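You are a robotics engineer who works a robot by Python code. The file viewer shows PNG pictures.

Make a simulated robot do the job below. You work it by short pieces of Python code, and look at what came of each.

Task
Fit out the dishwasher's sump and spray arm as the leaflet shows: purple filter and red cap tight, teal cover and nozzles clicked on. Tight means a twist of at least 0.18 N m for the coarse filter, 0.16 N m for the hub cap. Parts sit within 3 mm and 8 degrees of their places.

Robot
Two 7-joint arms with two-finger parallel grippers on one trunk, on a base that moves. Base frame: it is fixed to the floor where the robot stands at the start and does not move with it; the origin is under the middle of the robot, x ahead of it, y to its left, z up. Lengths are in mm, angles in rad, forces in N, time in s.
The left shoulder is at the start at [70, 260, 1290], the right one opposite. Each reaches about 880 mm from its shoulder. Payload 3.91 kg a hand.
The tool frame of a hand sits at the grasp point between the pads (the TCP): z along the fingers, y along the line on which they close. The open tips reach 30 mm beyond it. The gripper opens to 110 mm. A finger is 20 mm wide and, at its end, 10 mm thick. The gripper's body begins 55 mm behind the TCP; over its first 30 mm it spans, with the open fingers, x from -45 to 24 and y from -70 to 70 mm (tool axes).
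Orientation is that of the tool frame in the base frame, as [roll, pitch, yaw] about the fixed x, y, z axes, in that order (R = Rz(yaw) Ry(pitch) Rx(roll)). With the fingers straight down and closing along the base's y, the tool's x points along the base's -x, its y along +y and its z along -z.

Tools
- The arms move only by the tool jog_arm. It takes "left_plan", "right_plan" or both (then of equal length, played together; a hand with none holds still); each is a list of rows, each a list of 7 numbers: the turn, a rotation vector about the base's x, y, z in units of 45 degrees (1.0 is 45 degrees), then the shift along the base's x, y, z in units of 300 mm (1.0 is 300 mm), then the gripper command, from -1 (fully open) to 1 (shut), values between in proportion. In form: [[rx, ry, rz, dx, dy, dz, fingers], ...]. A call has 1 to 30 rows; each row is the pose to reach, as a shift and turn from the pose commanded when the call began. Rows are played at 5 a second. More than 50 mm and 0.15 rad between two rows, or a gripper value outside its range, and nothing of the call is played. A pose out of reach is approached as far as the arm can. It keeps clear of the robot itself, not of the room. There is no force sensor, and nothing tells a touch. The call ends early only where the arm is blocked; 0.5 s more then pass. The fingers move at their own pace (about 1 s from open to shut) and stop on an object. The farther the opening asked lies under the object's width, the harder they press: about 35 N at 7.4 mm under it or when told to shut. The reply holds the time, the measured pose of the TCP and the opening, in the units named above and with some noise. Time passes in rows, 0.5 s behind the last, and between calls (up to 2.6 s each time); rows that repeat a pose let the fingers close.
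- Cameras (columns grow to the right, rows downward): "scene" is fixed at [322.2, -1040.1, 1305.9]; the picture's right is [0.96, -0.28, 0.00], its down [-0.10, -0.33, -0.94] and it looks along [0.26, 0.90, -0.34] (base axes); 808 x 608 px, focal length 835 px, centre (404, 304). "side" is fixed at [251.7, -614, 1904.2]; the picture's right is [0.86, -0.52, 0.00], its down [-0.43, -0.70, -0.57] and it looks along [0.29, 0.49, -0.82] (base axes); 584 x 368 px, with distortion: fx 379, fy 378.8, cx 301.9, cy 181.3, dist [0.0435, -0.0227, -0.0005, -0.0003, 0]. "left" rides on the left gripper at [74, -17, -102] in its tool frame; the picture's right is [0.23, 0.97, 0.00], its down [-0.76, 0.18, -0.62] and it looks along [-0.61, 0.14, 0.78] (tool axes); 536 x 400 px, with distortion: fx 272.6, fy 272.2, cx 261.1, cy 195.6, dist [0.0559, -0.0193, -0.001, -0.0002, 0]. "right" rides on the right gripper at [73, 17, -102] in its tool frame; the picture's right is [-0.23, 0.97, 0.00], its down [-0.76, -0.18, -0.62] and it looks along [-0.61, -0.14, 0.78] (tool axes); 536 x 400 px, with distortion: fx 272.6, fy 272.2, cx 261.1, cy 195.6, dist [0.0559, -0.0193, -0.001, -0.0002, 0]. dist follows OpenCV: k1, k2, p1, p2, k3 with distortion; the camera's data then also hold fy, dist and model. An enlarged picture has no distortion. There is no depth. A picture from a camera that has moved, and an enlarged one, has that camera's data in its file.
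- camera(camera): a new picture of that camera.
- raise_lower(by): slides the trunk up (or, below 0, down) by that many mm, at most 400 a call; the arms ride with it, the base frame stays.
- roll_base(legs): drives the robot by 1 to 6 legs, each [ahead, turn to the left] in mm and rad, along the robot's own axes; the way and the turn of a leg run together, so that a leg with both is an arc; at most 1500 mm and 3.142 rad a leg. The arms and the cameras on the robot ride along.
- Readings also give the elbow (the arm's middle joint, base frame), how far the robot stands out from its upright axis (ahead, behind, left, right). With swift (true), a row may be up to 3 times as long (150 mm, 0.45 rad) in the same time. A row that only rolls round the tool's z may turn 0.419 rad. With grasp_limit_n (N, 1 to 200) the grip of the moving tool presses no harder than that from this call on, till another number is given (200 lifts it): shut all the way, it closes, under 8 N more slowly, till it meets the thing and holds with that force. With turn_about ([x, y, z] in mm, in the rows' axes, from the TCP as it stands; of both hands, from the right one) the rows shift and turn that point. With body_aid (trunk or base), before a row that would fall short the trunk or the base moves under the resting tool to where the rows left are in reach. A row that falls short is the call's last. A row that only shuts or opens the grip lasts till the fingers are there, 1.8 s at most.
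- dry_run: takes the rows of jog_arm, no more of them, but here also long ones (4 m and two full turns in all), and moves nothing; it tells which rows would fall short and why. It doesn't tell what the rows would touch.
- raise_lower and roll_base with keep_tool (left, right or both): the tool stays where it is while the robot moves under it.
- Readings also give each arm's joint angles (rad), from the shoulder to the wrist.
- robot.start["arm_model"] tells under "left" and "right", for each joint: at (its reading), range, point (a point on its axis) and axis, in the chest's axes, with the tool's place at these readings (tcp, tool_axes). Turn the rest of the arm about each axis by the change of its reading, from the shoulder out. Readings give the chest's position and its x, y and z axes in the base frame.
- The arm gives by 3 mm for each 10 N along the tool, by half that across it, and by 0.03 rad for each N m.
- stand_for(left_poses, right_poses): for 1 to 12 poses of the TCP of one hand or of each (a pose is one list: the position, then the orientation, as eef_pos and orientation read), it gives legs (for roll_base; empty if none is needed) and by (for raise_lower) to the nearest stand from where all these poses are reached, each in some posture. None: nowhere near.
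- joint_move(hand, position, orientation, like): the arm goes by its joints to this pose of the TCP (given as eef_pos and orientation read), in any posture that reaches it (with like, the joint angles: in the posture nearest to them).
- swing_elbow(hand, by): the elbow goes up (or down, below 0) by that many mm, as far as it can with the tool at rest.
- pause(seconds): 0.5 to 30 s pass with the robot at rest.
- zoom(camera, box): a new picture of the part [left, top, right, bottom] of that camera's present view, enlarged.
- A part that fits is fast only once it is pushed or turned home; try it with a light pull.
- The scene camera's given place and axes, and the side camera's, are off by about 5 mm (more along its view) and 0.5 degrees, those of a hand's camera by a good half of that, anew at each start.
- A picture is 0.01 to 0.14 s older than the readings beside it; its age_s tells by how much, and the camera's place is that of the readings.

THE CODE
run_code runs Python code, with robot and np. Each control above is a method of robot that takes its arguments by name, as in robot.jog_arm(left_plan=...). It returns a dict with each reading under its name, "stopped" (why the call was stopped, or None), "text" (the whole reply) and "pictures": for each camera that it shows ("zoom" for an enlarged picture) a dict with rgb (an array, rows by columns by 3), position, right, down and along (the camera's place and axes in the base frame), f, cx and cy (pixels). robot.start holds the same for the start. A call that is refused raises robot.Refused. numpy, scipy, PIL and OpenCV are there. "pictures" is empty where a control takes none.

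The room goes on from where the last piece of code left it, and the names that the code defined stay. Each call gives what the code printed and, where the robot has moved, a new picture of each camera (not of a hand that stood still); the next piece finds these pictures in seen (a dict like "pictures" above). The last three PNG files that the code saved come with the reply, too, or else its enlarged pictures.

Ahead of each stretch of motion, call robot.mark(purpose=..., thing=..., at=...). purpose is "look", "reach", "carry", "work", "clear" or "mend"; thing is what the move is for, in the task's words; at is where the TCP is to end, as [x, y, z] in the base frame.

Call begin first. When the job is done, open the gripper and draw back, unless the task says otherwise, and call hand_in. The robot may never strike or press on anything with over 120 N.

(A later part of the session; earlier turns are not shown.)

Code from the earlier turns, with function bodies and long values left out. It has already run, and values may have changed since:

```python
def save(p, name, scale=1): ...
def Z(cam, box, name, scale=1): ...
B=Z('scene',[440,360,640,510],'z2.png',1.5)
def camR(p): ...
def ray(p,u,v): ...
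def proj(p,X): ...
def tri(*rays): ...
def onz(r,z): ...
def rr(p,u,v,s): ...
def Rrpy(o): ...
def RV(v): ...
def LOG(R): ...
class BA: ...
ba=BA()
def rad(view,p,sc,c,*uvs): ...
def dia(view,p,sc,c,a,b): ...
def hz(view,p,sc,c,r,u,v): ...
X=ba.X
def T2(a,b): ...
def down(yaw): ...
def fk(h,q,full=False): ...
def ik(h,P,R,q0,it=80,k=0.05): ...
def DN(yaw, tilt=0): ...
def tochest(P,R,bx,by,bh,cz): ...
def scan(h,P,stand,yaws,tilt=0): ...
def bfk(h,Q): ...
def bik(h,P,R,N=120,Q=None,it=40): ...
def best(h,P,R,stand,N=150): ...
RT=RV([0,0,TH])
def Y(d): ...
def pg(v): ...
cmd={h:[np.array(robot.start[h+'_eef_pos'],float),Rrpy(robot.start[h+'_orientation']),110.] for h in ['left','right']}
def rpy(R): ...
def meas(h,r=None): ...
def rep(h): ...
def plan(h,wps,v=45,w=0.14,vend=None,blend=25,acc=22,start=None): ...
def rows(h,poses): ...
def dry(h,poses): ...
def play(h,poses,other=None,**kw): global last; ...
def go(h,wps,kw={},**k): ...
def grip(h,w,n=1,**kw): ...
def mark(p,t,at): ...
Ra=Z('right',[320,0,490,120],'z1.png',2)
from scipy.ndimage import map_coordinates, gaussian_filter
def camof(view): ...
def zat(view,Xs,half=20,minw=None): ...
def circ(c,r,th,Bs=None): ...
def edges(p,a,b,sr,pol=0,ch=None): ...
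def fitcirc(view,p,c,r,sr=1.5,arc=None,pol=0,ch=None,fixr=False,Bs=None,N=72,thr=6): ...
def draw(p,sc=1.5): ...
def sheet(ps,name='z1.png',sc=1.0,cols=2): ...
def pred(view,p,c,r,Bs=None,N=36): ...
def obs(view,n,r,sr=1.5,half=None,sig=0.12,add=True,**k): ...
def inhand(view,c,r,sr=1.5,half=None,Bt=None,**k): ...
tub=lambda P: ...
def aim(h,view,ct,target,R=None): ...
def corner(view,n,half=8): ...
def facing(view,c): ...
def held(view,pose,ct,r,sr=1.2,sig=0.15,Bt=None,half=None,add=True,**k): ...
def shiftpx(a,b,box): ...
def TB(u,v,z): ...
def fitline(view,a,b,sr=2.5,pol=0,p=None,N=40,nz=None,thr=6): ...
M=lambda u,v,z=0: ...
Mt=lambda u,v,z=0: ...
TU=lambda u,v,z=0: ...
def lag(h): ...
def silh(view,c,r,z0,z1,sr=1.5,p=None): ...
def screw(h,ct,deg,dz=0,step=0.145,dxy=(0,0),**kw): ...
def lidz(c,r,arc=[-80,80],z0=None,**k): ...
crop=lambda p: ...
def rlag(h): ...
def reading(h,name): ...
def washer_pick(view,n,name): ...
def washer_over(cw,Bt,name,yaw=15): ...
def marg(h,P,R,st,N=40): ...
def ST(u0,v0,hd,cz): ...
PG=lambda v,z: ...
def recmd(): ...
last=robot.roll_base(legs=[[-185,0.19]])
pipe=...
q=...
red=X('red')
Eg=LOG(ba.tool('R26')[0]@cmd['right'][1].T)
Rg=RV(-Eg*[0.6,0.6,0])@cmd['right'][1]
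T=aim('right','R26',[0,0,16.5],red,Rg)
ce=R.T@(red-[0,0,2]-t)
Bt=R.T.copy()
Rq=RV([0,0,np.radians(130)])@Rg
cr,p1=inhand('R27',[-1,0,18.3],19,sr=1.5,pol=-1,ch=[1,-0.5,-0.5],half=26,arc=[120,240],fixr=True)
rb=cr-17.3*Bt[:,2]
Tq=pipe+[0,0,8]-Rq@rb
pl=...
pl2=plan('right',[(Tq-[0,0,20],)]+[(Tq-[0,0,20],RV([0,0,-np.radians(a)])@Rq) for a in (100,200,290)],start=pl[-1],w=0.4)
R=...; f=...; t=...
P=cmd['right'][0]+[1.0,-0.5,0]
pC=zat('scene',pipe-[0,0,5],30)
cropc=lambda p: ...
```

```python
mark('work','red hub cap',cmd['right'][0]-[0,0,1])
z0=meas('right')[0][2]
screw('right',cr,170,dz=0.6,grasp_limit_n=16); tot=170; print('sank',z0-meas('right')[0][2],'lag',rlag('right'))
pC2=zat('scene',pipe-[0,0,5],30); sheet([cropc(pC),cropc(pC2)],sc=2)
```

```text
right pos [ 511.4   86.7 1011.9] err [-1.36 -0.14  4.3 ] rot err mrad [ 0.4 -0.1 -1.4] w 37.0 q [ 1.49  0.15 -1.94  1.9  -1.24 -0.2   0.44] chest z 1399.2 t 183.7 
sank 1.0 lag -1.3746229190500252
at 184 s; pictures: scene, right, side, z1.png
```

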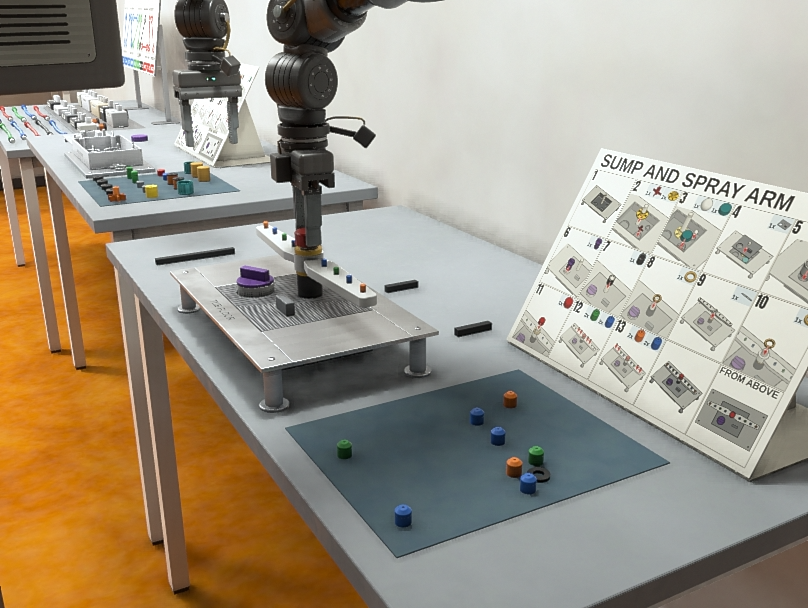

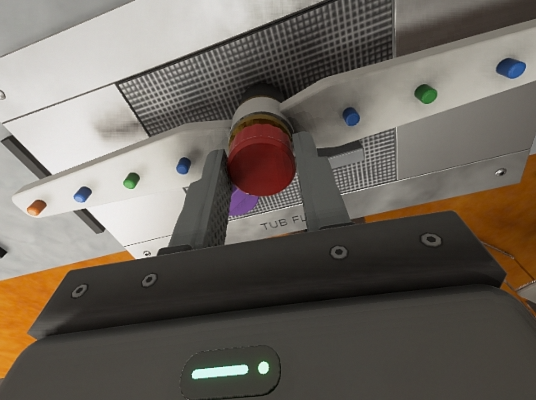

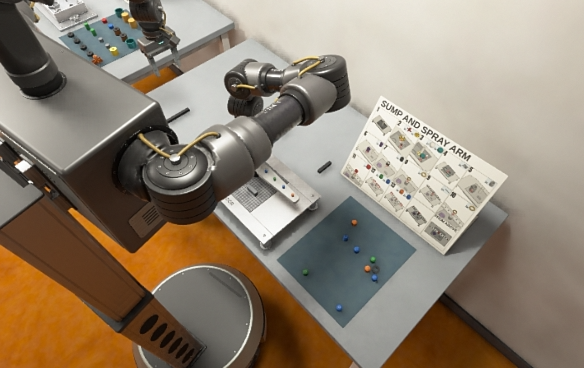

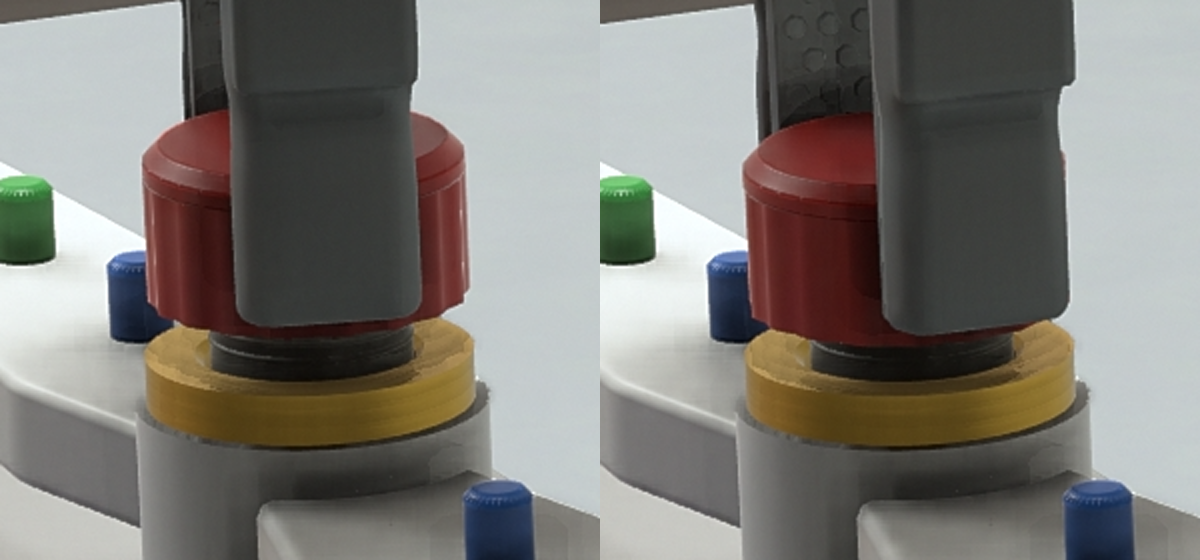

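```python
def screwf(h,ct,deg,**k):
    try: return screw(h,ct,deg,step=0.3,**k)
    except robot.Refused as e:
        print('refused',e); return screw(h,ct,deg,**k)
z0=meas('right')[0][2]
screwf('right',cr,135,dz=1.5,grasp_limit_n=11); tot+=135; print('sank',z0-meas('right')[0][2],'lag',rlag('right'))
pC3=zat('scene',pipe-[0,0,5],30); sheet([cropc(pC2),cropc(pC3)],sc=2)
```

```text
right pos [ 509.8   86.9 1010.8] err [-1.62  0.55  1.7 ] rot err mrad [-1.6 -1.8 -4.2] w 37.1 q [ 1.47  0.15 -1.91  1.91 -1.27 -0.2   2.8 ] chest z 1398.9 t 185.7 
sank 1.1000000000000227 lag -4.174311593875035
at 186 s; pictures: scene, right, side, z1.png
```

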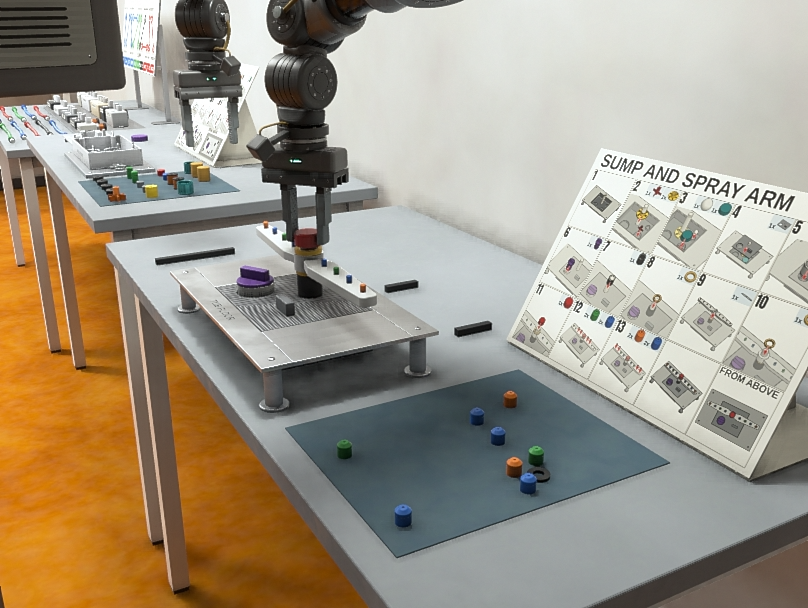

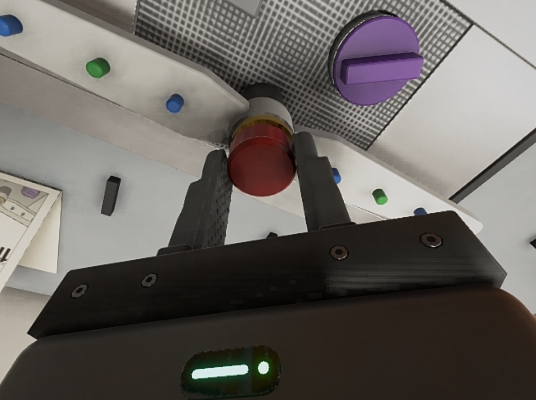

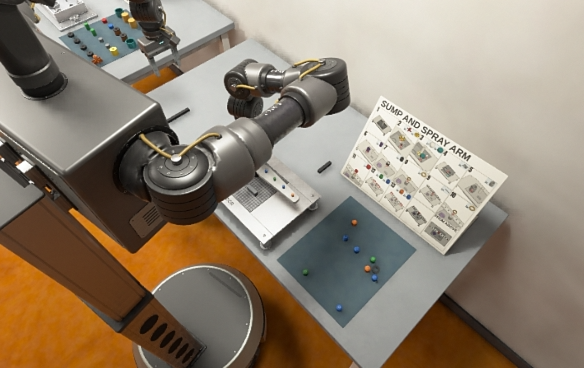

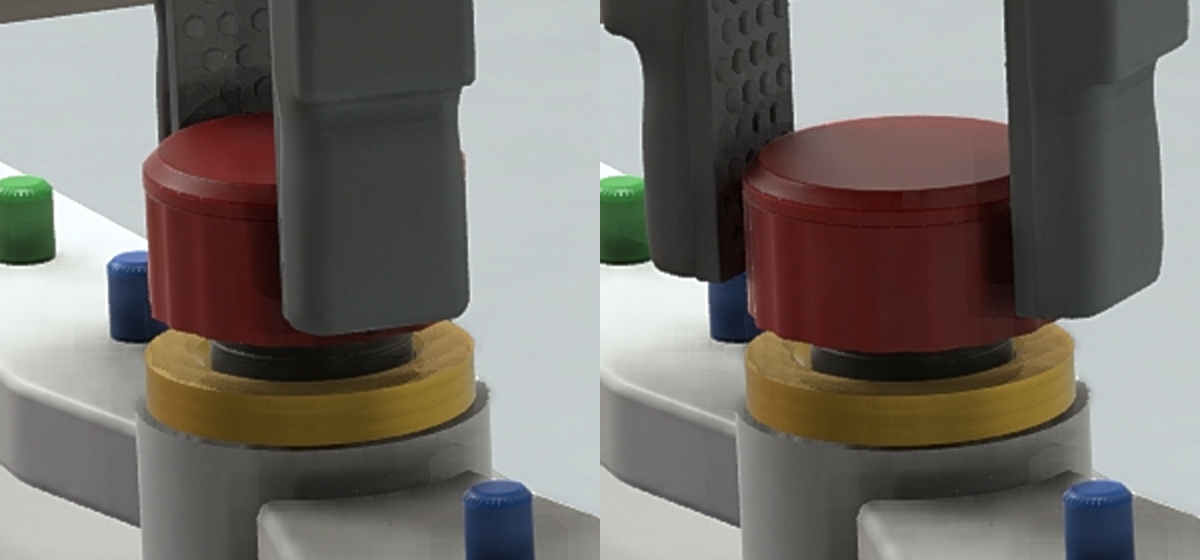

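```python
def regrip(deg,dz=0):
    grip('right',48)
    P,Rc,g=cmd['right']; Pn=np.array([pipe[0]+0.4,pipe[1]-0.2,P[2]+dz]); N=int(np.ceil(np.radians(deg)/0.38))
    poses=[[P+(Pn-P)*k/N,RV([0,0,np.radians(deg)*k/N])@Rc,48] for k in range(1,N+1)]
    try: play('right',poses)
    except robot.Refused as e:
        print(e); N*=3; play('right',[[P+(Pn-P)*k/N,RV([0,0,np.radians(deg)*k/N])@Rc,48] for k in range(1,N+1)])
    grip('right',0)
regrip(318,dz=1.5)
c0=np.array([0,0,18.3]); z0=meas('right')[0][2]
screwf('right',c0,160,dz=-1.2); tot+=160; print('sank',z0-meas('right')[0][2],'lag',rlag('right'))
pC4=zat('scene',pipe-[0,0,5],30); sheet([cropc(pC3),cropc(pC4)],sc=2)
```

```text
right pos [ 510.    87.1 1010.7] err [-1.42  0.75  1.6 ] rot err mrad [-3.2 -0.6 -4.2] w 48.3 q [ 1.47  0.15 -1.91  1.9  -1.27 -0.2   2.8 ] chest z 1398.9 t 186.5 
right pos [ 511.2   87.3 1012.2] err [-0.18  0.09  1.6 ] rot err mrad [ 1.9 -0.5 -1.1] w 48.3 q [ 1.7   0.03 -2.26  1.94 -0.89 -0.1  -2.66] chest z 1399.3 t 190.0 
right pos [ 510.9   87.  1012. ] err [-0.48 -0.21  1.4 ] rot err mrad [-1.3 -1.1  1.9] w 37.4 q [ 1.7   0.03 -2.26  1.94 -0.89 -0.1  -2.66] chest z 1399.3 t 191.2 
right pos [ 510.7   86.6 1010.3] err [-0.59 -0.57  0.9 ] rot err mrad [ 2.4  4.7 -5.8] w 37.3 q [ 1.53  0.13 -2.    1.92 -1.17 -0.18  0.06] chest z 1399.0 t 193.6 
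sank 1.7000000000000455 lag -5.795336187582757
at 194 s; pictures: scene, right, side, z1.png
```

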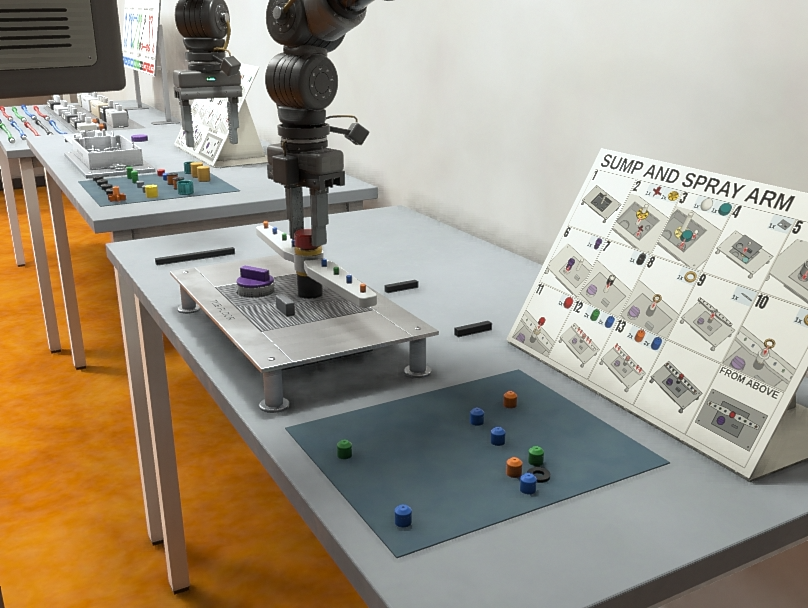

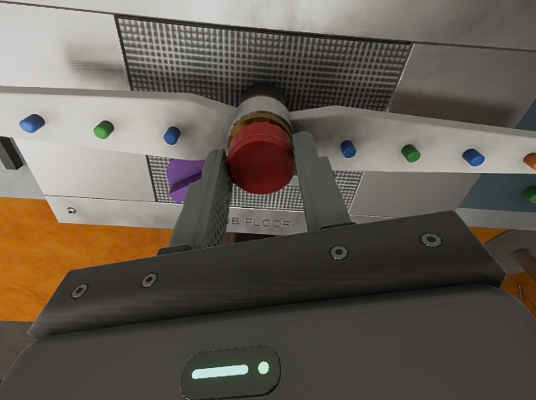

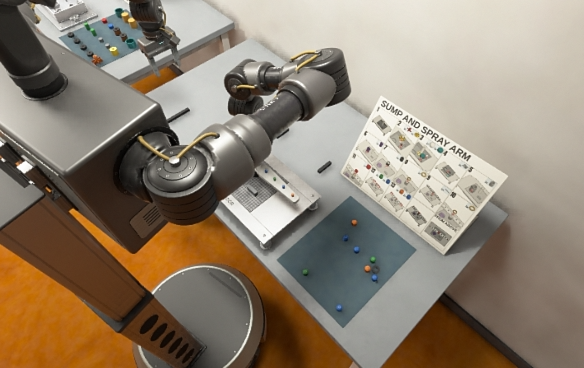

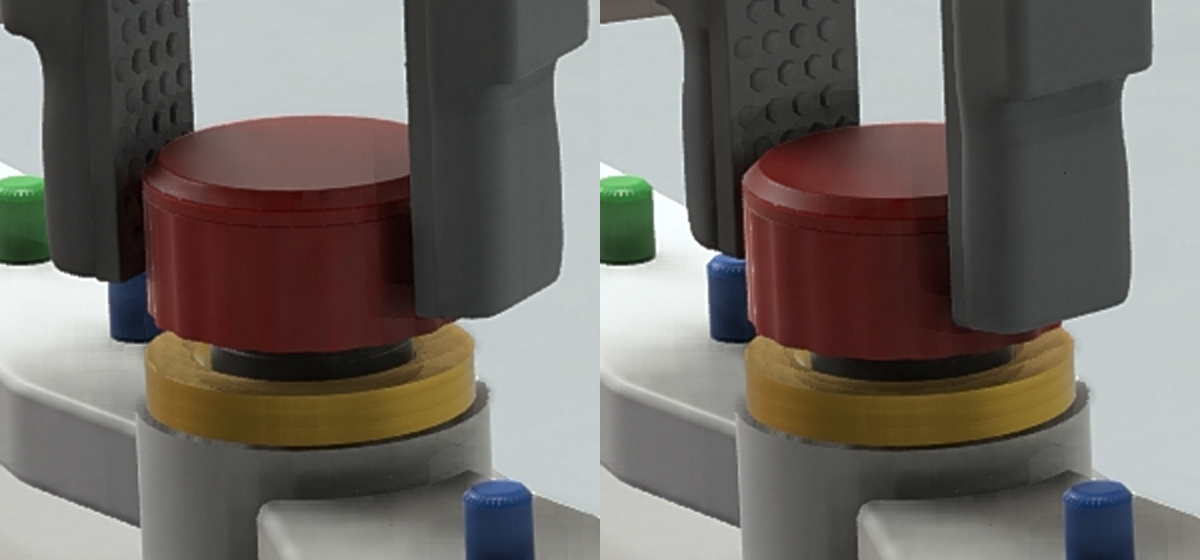

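```python
screwf('right',c0,160,dz=-1.0); tot+=160; print(tot,'lag',rlag('right'))
pC5=zat('scene',pipe-[0,0,5],30); ims=[cropc(pC5)]
if rlag('right')<4:
    regrip(318,dz=0.8)
    screwf('right',c0,160,dz=-1.1); tot+=160; print(tot,'lag',rlag('right'))
    pC6=zat('scene',pipe-[0,0,5],30); ims.append(cropc(pC6))
sheet(ims,sc=2)
```

```text
right pos [ 511.3   87.4 1009.6] err [-0.06  0.16  1.2 ] rot err mrad [ 1.8  0.8 -8.3] w 37.3 q [ 1.48  0.15 -1.94  1.9  -1.24 -0.2   2.83] chest z 1402.2 t 196.1 
625 lag -8.279022986705531
right pos [ 511.5   87.7 1009.5] err [0.14 0.46 1.1 ] rot err mrad [-2.7  1.7  0.7] w 48.2 q [ 1.48  0.15 -1.94  1.9  -1.24 -0.2   2.83] chest z 1402.2 t 196.7 
right pos [ 511.4   88.6 1010.4] err [0.02 1.39 1.2 ] rot err mrad [ 1.3 -3.7 -0.2] w 48.2 q [ 1.69  0.04 -2.23  1.94 -0.92 -0.11 -2.63] chest z 1394.7 t 200.2 
right pos [ 512.    88.5 1010. ] err [0.62 1.29 0.8 ] rot err mrad [ 0.1 -3.8 -2.2] w 37.1 q [ 1.69  0.04 -2.23  1.94 -0.92 -0.11 -2.63] chest z 1394.7 t 201.6 
right pos [ 510.9   86.9 1009.5] err [-0.38 -0.28  1.4 ] rot err mrad [-1.4  3.6 -0.9] w 36.8 q [ 1.52  0.14 -1.98  1.92 -1.2  -0.18  0.09] chest z 1395.1 t 204.2 
785 lag -0.8946138330964681
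at 204 s; pictures: scene, side, z1.png
```

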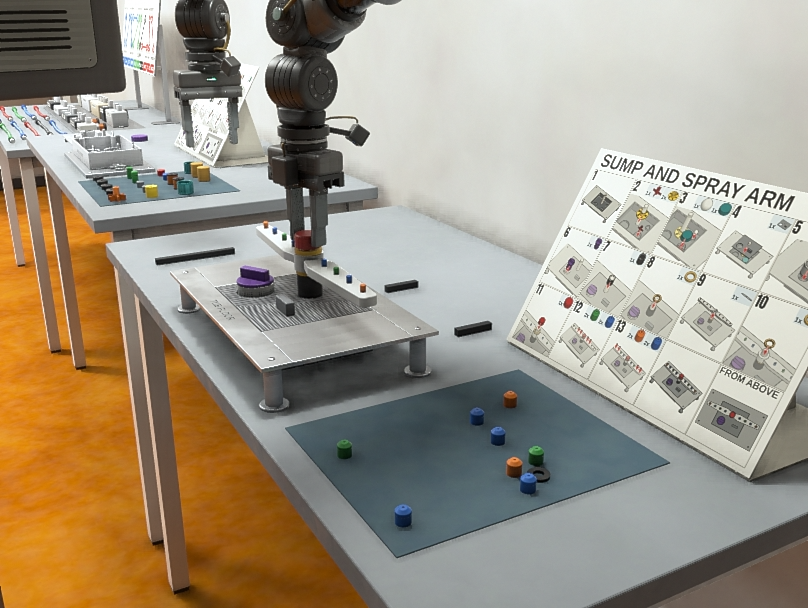

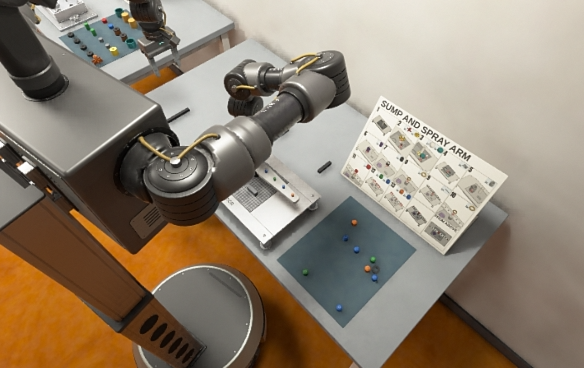

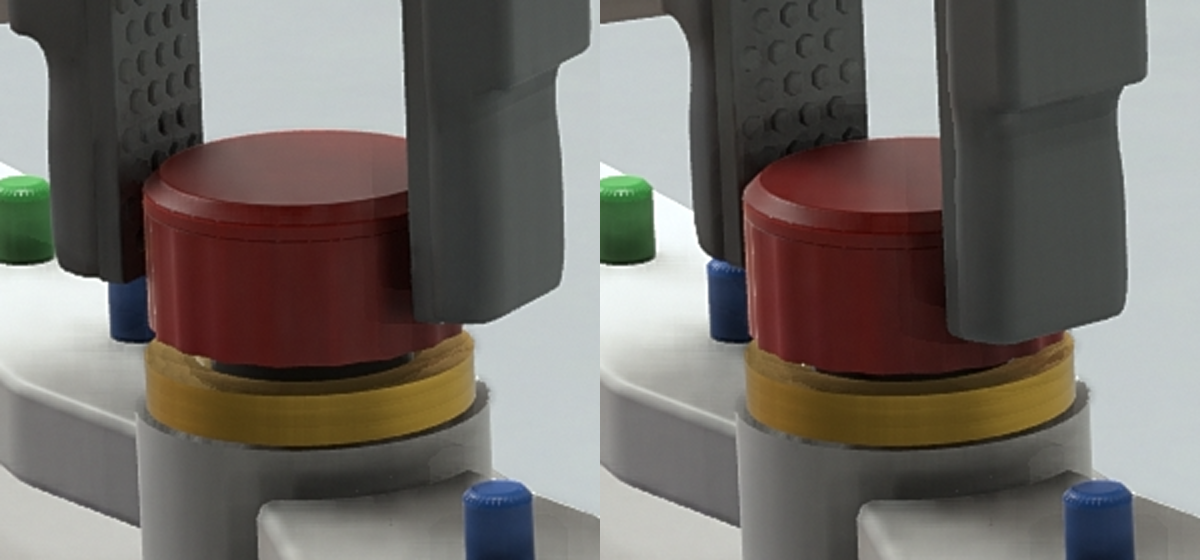

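```python
def captop(p):
    col=p['rgb'][200:300,398:412].astype(float).mean(1); g=col[:,1]; i=np.argmax(-np.diff(g)); w=-np.diff(g)[i-1:i+2]; return 200+i+1+(w@[-1,0,1])/w.sum()
print([round(captop(p),2) for p in (pC3,pC4,pC5,pC6)])
screwf('right',c0,160,dz=-0.9); tot+=160; print(tot,'lag',rlag('right'))
pC7=zat('scene',pipe-[0,0,5],30); ims=[cropc(pC7)]; print(captop(pC7))
if rlag('right')<4 and captop(pC7)-captop(pC6)>3.2:
    regrip(300,dz=0.3)
    screwf('right',c0,110,dz=-0.7); tot+=110; print(tot,'lag',rlag('right'))
    pC8=zat('scene',pipe-[0,0,5],30); ims.append(cropc(pC8)); print(captop(pC8))
sheet(ims,sc=2)
```

```text
[np.float64(228.03), np.float64(231.65), np.float64(235.33), np.float64(238.81)]
right pos [ 510.8   85.9 1009.3] err [-0.56 -1.34  2.1 ] rot err mrad [ 1.9 -0.6 -5.4] w 36.8 q [ 1.49  0.15 -1.92  1.91 -1.25 -0.2   2.88] chest z 1394.4 t 206.7 
945 lag -5.369648873416041
242.39515072083879
right pos [ 511.1   88.2 1007.4] err [-0.26  0.96  0.2 ] rot err mrad [ 1.9 -0.6 -5.4] w 48.0 q [ 1.49  0.15 -1.92  1.91 -1.25 -0.2   2.88] chest z 1394.4 t 207.4 
right pos [ 510.6   86.7 1009.6] err [-0.78 -0.51  2.1 ] rot err mrad [-0.2 -3.9 -3.4] w 48.0 q [ 1.7   0.04 -2.23  1.95 -0.92 -0.1  -2.27] chest z 1390.0 t 210.7 
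right pos [ 511.1   86.5 1008.7] err [-0.28 -0.71  1.2 ] rot err mrad [ 0.4 -1.9  0.6] w 37.4 q [ 1.7   0.04 -2.23  1.95 -0.92 -0.1  -2.28] chest z 1390.0 t 212.5 
right pos [ 510.8   88.  1008.8] err [-0.5   0.83  2.  ] rot err mrad [-0.6  4.4 -1.5] w 37.4 q [ 1.6   0.11 -2.06  1.94 -1.1  -0.14 -0.4 ] chest z 1386.8 t 214.3 
1055 lag -1.4889471565747843
244.91255752794214
at 214 s; pictures: scene, right, side, z1.png
```

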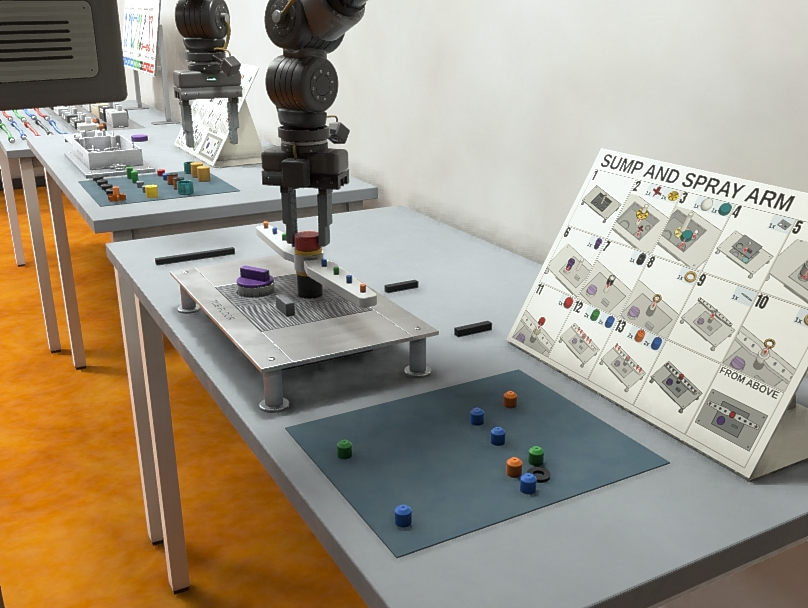

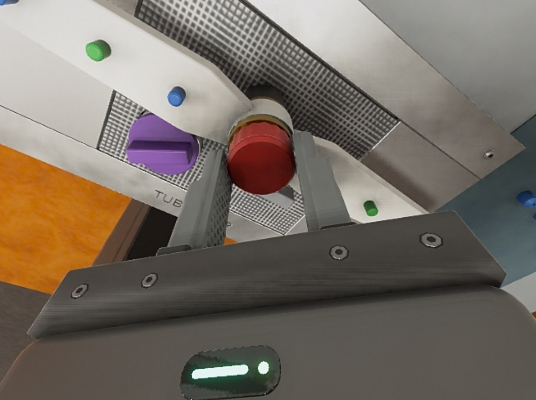

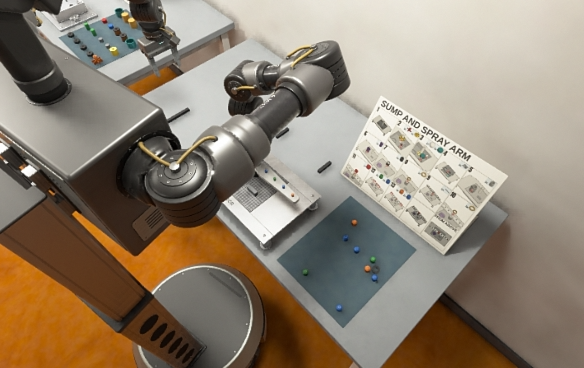

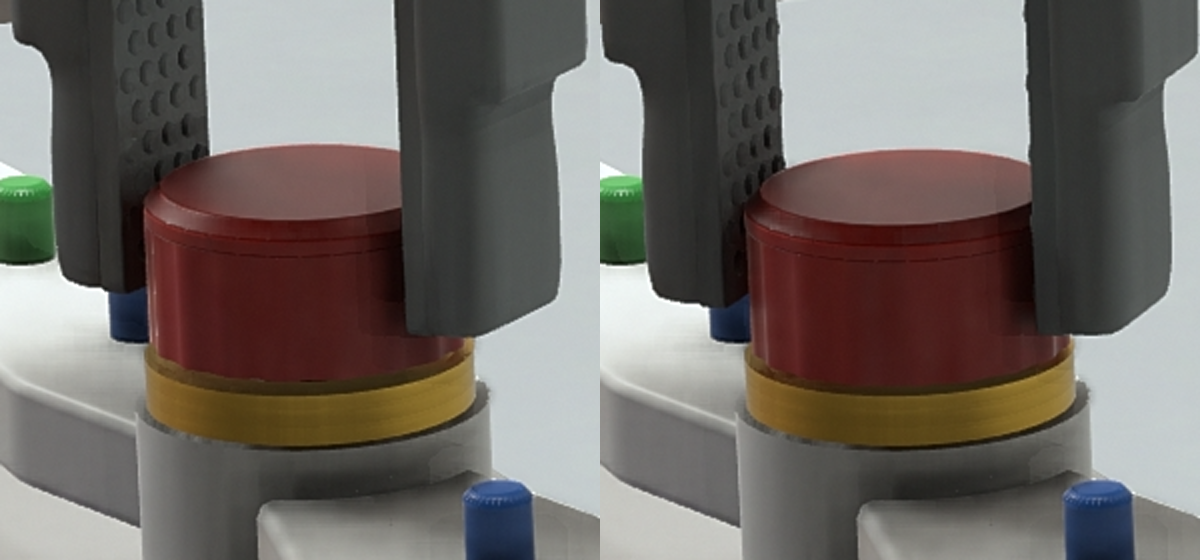

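```python
prev=captop(pC8)
for st in [35,30,25,25,25,20]:
    screw('right',c0,st,dz=-0.0055*st,step=0.145); tot+=st
    pC9=zat('scene',pipe-[0,0,5],30); ct_=captop(pC9)
    print(tot,'lag',round(rlag('right'),1),'cap turned about',round((ct_-prev)/0.0225),'arm',shiftpx(pC8,pC9,[480,405,530,450])[0])
    if rlag('right')>5 or (ct_-prev)/0.0225<st-12: break
    prev=ct_
sheet([cropc(pC8),cropc(pC9)],sc=2)
```

```text
right pos [ 511.    87.6 1008.8] err [-0.28  0.4   2.19] rot err mrad [ 0.6 -3.2  0.4] w 37.0 q [ 1.56  0.13 -2.    1.94 -1.17 -0.16  0.2 ] chest z 1387.0 t 215.9 
1090 lag 0.4 cap turned about 17 arm [-0.02  0.01]
at 216 s; pictures: scene, right, side, z1.png
```

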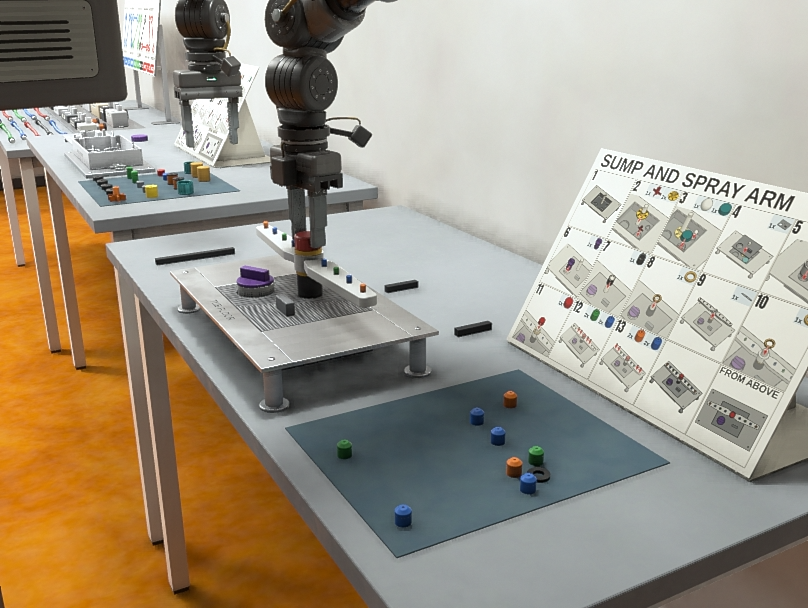

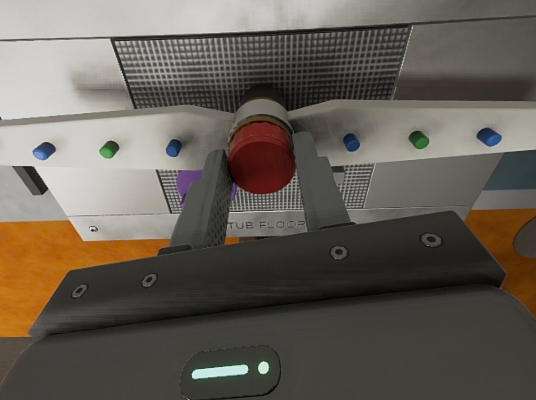

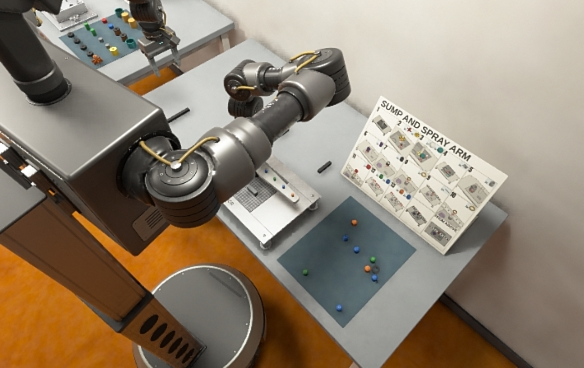

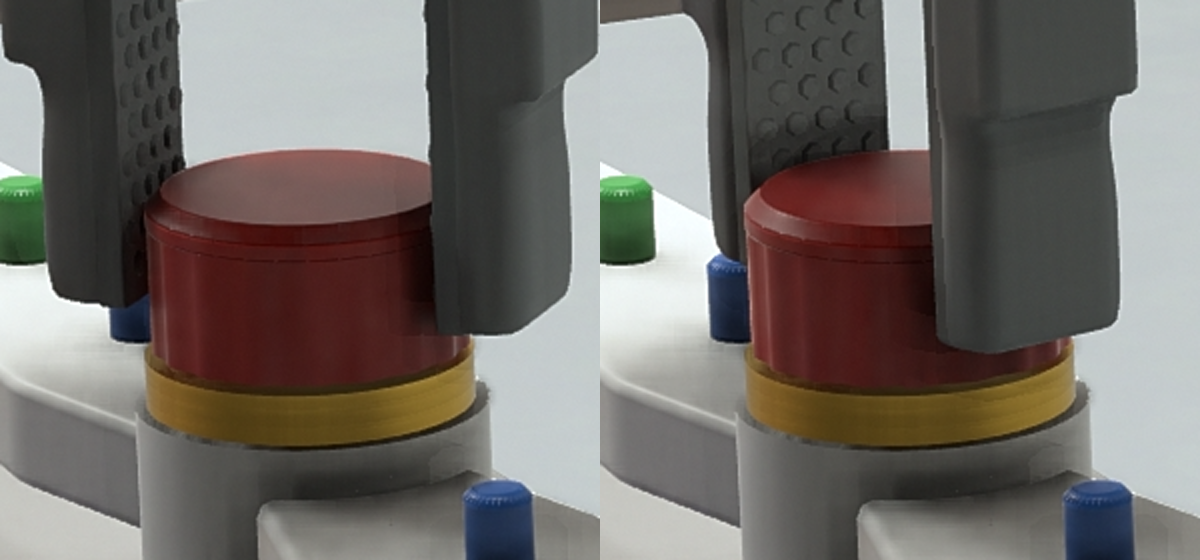

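```python
VS=[175,135,95,55,-55,-95,-135,-175]; COL='obgbbgbo'
for i,v in enumerate(VS): ba.val['x:q%d'%i]=PG(v,968.7)
ba.zg['q']=['q%d'%i for i in range(8)]
def pegobs(view,i,sr=2.0,add=True,show=False):
    n='q%d'%i; c=X(n)-[0,0,1.0]; p=zat(view,c,9); R,t=ba.cam(view); el=np.degrees(np.arcsin((t-c)[2]/np.linalg.norm(t-c)))
    ch={'o':[-0.3,0.2,1],'b':[1,0.4,-0.4],'g':[0.8,-0.2,0.8]}[COL[i]]
    f=fitcirc(view,p,c,4,sr,arc=[88,272],pol=1,ch=ch,fixr=True,thr=10)
    if f is None or f['inl']<0.7: print(view,n,'bad',f and f['inl']); return p
    if show: print(view,n,'d',f['c']-c,'inl',f['inl'])
    if add: ba.add(view,p,1,{n:tuple(ba.proj(view,p,f['c']+[0,0,1.0])[0])},sig=max(0.4,0.12*p['f']/((c-t)@R)[2]))
    return p
reading('right','R29')
ps=[pegobs('R29',i,show=True) for i in range(1,7)]
ps2=[pegobs('scene',i,show=True) for i in (0,1,2,4,5,6,7)]
kA=zat('R29',pipe+[0,0,0],24)
sheet([ps[0],ps[2],ps[5],kA],cols=4,sc=0.7)
```

```text
R29 q1 d [-0.63 -0.25  0.  ] inl 1.0
R29 q2 d [-0.69 -0.25  0.  ] inl 1.0
R29 q3 d [-0.75 -0.27  0.  ] inl 1.0
R29 q4 d [-0.95 -0.16  0.  ] inl 1.0
R29 q5 d [-1.05 -0.19  0.  ] inl 1.0
R29 q6 d [-1.14 -0.29  0.  ] inl 1.0
scene q0 bad 0.43
scene q1 bad 0.61
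scene q2 bad 0.61
scene q4 bad 0.52
scene q5 bad 0.59
scene q6 bad 0.59
scene q7 bad 0.66
at 216 s; pictures: z1.png
```

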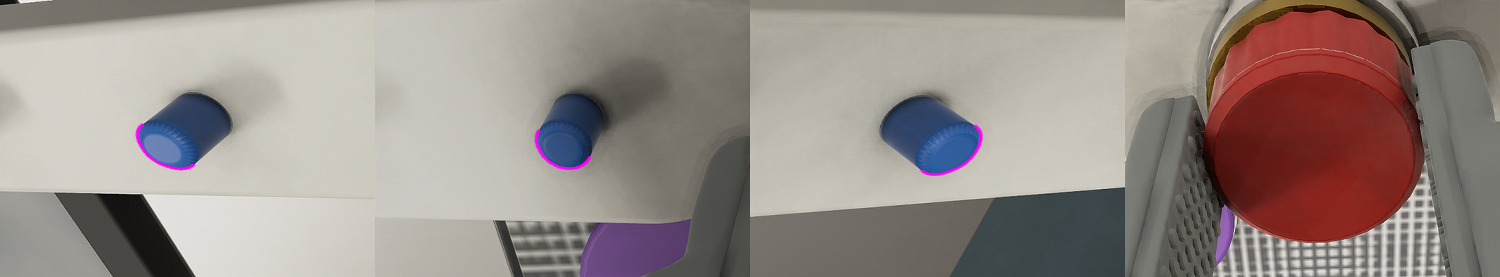

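```python
import io,contextlib
cen=np.mean([X(n) for n in ['c1','c2','c3','c4']],0)
def vislag():
    ba.poses['cmdp']=('right',cmd['right'][1],meas('right')[0],0.7,0.002); ba.val['p:cmdp']=np.zeros(6); out=[]
    for i in range(3):
        with contextlib.redirect_stdout(io.StringIO()): o,p=fitline('cmdp',TU(81.3,-95),TU(81.3,95),sr=2.5,pol=-1,N=120)
        out.append(-(o[1]-o[0])/190*1000)
    print('true turn minus commanded, mrad (with an offset)',np.round(out,2)); return p
def knurl(p):
    R,t=ba.cam('cmdp'); Rt,tt=ba.tool('cmdp'); c=PG(0,974); w=-Rt[:,0]*-1; a0=np.arctan2(w[1],w[0]); th=a0+np.radians(np.arange(-50,50,0.5)); rows_=[]
    for z in np.arange(971.5,984,0.25):
        uv=ba.proj('cmdp',p,circ(PG(0,z),18.8,th))-0.5; rows_.append(np.stack([map_coordinates(p['rgb'][...,k].astype(float),[uv[:,1],uv[:,0]],order=1) for k in range(3)],-1))
    return np.clip(np.array(rows_)[::-1]*1.5,0,255).astype(np.uint8)
pA=vislag(); kA=knurl(zat('cmdp',PG(0,980),24))
screw('right',c0,4,step=0.04,grasp_limit_n=22)
pB=vislag(); kB=knurl(zat('cmdp',PG(0,980),24)); print(rlag('right'))
pC10=zat('scene',pipe-[0,0,5],30); print(captop(pC9),captop(pC10))
sheet([{'rgb':kA},{'rgb':kB}],cols=1,sc=4); sheet([pB],'z2.png',1)
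```

```text
true turn minus commanded, mrad (with an offset) [-1.51 -1.51 -1.51]
right pos [ 510.9   87.6 1008.8] err [-0.38  0.4   2.19] rot err mrad [-1.6 -0.8 14.2] w 37.0 q [ 1.55  0.13 -1.99  1.94 -1.18 -0.17  0.26] chest z 1386.7 t 216.6 
true turn minus commanded, mrad (with an offset) [9.74 9.74 9.73]
14.179504855974962
245.29065533980582 283.0528967254408
at 217 s; pictures: scene, right, side, z1.png, z2.png
```

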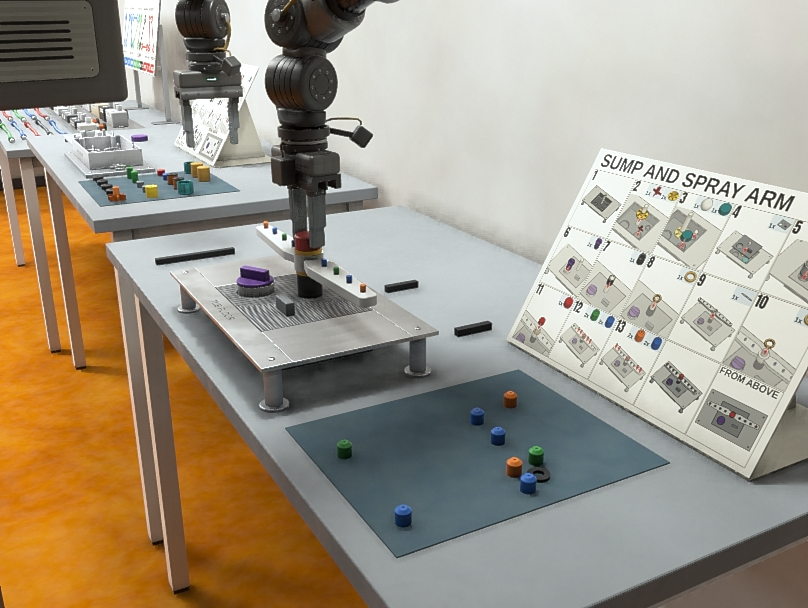

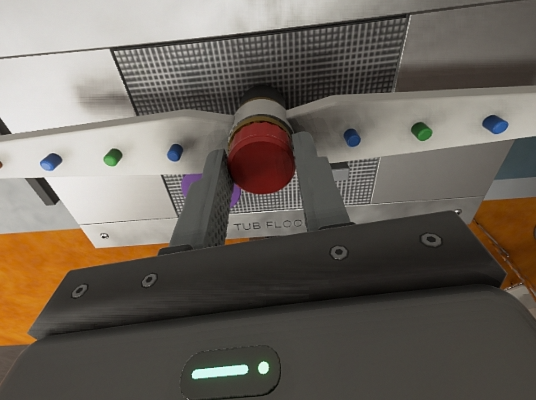

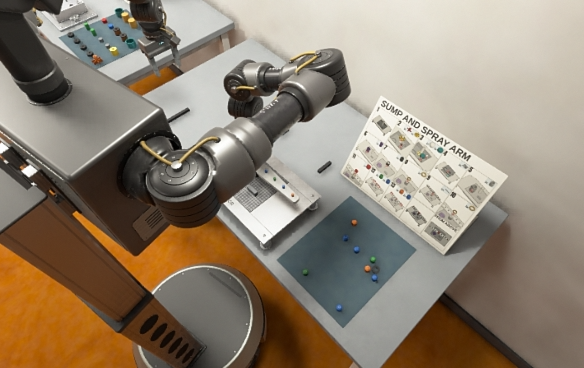

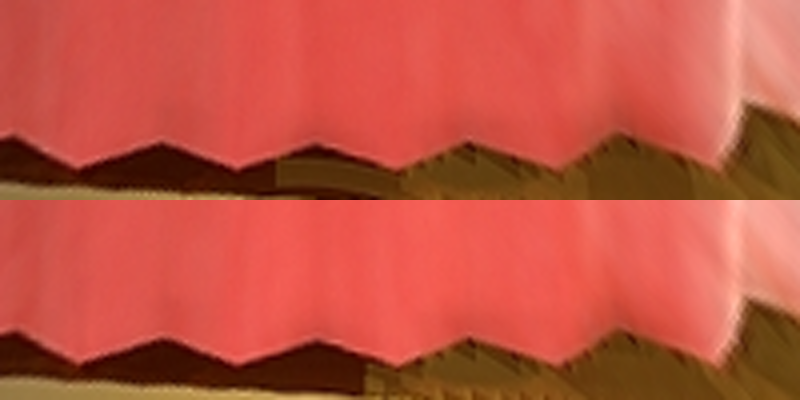

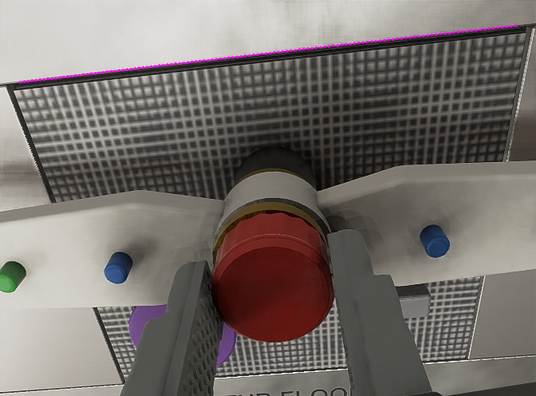

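```python
P=cmd['right'][0].copy(); mark('clear','red hub cap',[P[0],P[1],1045])
grip('right',50,grasp_limit_n=200)
pC_=vislag(); kC=knurl(zat('cmdp',PG(0,980),24)); print(rlag('right'))
reading('right','R30')
for i in range(1,7): pegobs('R30',i,show=True)
ba.poses.pop('cmdp'); ba.val.pop('p:cmdp')
sheet([{'rgb':kB},{'rgb':kC}],cols=1,sc=3)
```

```text
right pos [ 510.6   87.3 1008.5] err [-0.68  0.1   1.89] rot err mrad [-1.6 -0.8  0.2] w 49.9 q [ 1.55  0.13 -1.99  1.94 -1.18 -0.17  0.27] chest z 1386.0 t 218.0 
true turn minus commanded, mrad (with an offset) [-3.07 -3.08 -3.07]
0.17950851117607677
R30 q1 d [-0.57 -0.29  0.  ] inl 1.0
R30 q2 d [-0.56 -0.28  0.  ] inl 1.0
R30 q3 d [-0.52 -0.29  0.  ] inl 1.0
R30 q4 d [-0.64 -0.02  0.  ] inl 1.0
R30 q5 d [-0.75 -0.07  0.  ] inl 1.0
R30 q6 d [-0.8  -0.08  0.  ] inl 1.0
at 218 s; pictures: scene, right, side, z1.png
```

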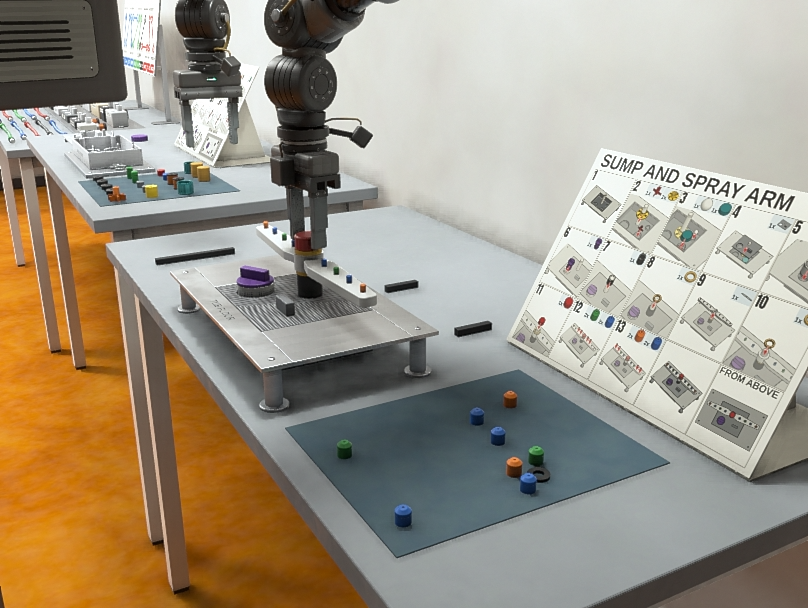

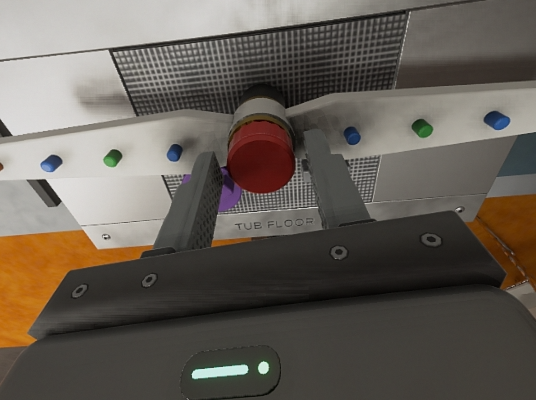

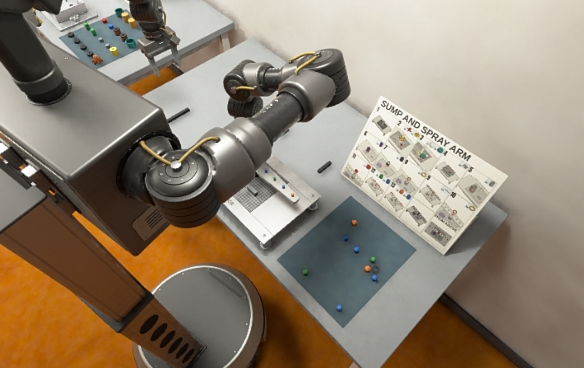

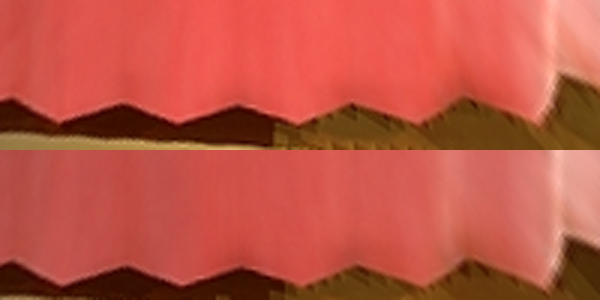

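```python
ba.solve(); print([ (RT.T@(X('q%d'%i)-X('pipe'))).round(2).tolist() for i in range(1,7)])
bw=tri(ba.ray('scene',B,598,687,1.5),ba.ray('R1',Ra,177,169,2))[0]; print('spare washer',bw,dia('scene',B,1.5,bw,(527,690),(670,690)))
NZ={n:X(n) for n in ba.zg['noz']}
for n in NZ: print(n,(RT.T@NZ[n]).round(1),end='; ')
def clear_(n,yaw,left,w=26):
    R=DN(Y(yaw)); out=99
    for c,r in [(NZ[m],8) for m in left if m!=n]+[(bw,12.5)]:
        d=R.T@(c-NZ[n]); dx=max(abs(d[0])-10,0); dy=max(abs(d[1])-(w/2+11),w/2-abs(d[1]),0); out=min(out,np.hypot(dx,dy)-r)
    return round(out,1)
order=[('b1',3),('b2',4),('g1',2),('g2',5),('b4',1),('b3',6),('o1',0),('o2',7)]
left_=[n for n,_ in order]; print()
for n,i in order:
    print(n,[(y,clear_(n,y,left_)) for y in range(105,260,15)]); left_.remove(n)
q=zat('scene',[X('q0'),X('q7')],10); sheet([q],sc=1.2)
```

```text
rms 0.44 worst [(('R0', 'teal'), np.float64(2.6)), (('pose', 'R14'), np.float64(2.3)), (('pose', 'L4'), np.float64(-2.2)), (('scene', 'ha'), np.float64(-1.9)), (('pose', 'L9'), np.float64(1.9)), (('side', 'mNR'), np.float64(1.8))]
[[-0.7, 134.97, -16.3], [-0.72, 94.95, -16.3], [-0.74, 54.92, -16.3], [-0.85, -54.92, -16.3], [-0.96, -94.96, -16.3], [-1.04, -135.02, -16.3]]
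spare washer [ 662.49 -365.97  845.71] 23.8
g1 [ 412.  -365.2  857.7]; g2 [ 583.3 -475.6  857.8]; b1 [ 577.5 -371.8  857.7]; b2 [ 572.3 -421.5  857.8]; b3 [ 543.9 -514.7  857.8]; b4 [ 408.5 -502.3  857.7]; o1 [ 636.4 -355.   857.7]; o2 [ 549.6 -483.1  857.8]; 
b1 [(105, np.float64(28.7)), (120, np.float64(22.9)), (135, np.float64(18.1)), (150, np.float64(16.0)), (165, np.float64(17.4)), (180, np.float64(17.7)), (195, np.float64(16.0)), (210, np.float64(17.4)), (225, np.float64(21.8)), (240, np.float64(27.6)), (255, np.float64(27.7))]
b2 [(105, np.float64(37.8)), (120, np.float64(33.5)), (135, np.float64(28.7)), (150, np.float64(23.8)), (165, np.float64(21.4)), (180, np.float64(22.2)), (195, np.float64(23.2)), (210, np.float64(21.4)), (225, np.float64(22.1)), (240, np.float64(25.8)), (255, np.float64(31.5))]
g1 [(105, 99), (120, 99), (135, 99), (150, 99), (165, 99), (180, 99), (195, 99), (210, 99), (225, 99), (240, 99), (255, 99)]
g2 [(105, np.float64(-2.6)), (120, np.float64(-8.4)), (135, np.float64(-8.0)), (150, np.float64(-7.3)), (165, np.float64(-8.6)), (180, np.float64(-7.0)), (195, np.float64(-1.1)), (210, np.float64(3.3)), (225, np.float64(7.1)), (240, np.float64(5.4)), (255, np.float64(0.9))]
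b4 [(105, 99), (120, 99), (135, 99), (150, 99), (165, 99), (180, 99), (195, 99), (210, 99), (225, 99), (240, 99), (255, 99)]
b3 [(105, np.float64(-9.7)), (120, np.float64(-8.6)), (135, np.float64(-9.5)), (150, np.float64(-8.9)), (165, np.float64(-3.1)), (180, np.float64(-0.4)), (195, np.float64(-1.8)), (210, np.float64(2.7)), (225, np.float64(5.6)), (240, np.float64(1.8)), (255, np.float64(-2.5))]
o1 [(105, 99), (120, 99), (135, 99), (150, 99), (165, 99), (180, 99), (195, 99), (210, 99), (225, 99), (240, 99), (255, 99)]
o2 [(105, np.float64(-1.1)), (120, np.float64(2.8)), (135, np.float64(7.0)), (150, np.float64(3.6)), (165, np.float64(-0.4)), (180, np.float64(-4.3)), (195, np.float64(-9.4)), (210, np.float64(-12.4)), (225, np.float64(-11.4)), (240, np.float64(-12.1)), (255, np.float64(-10.5))]
at 218 s; pictures: z1.png
```

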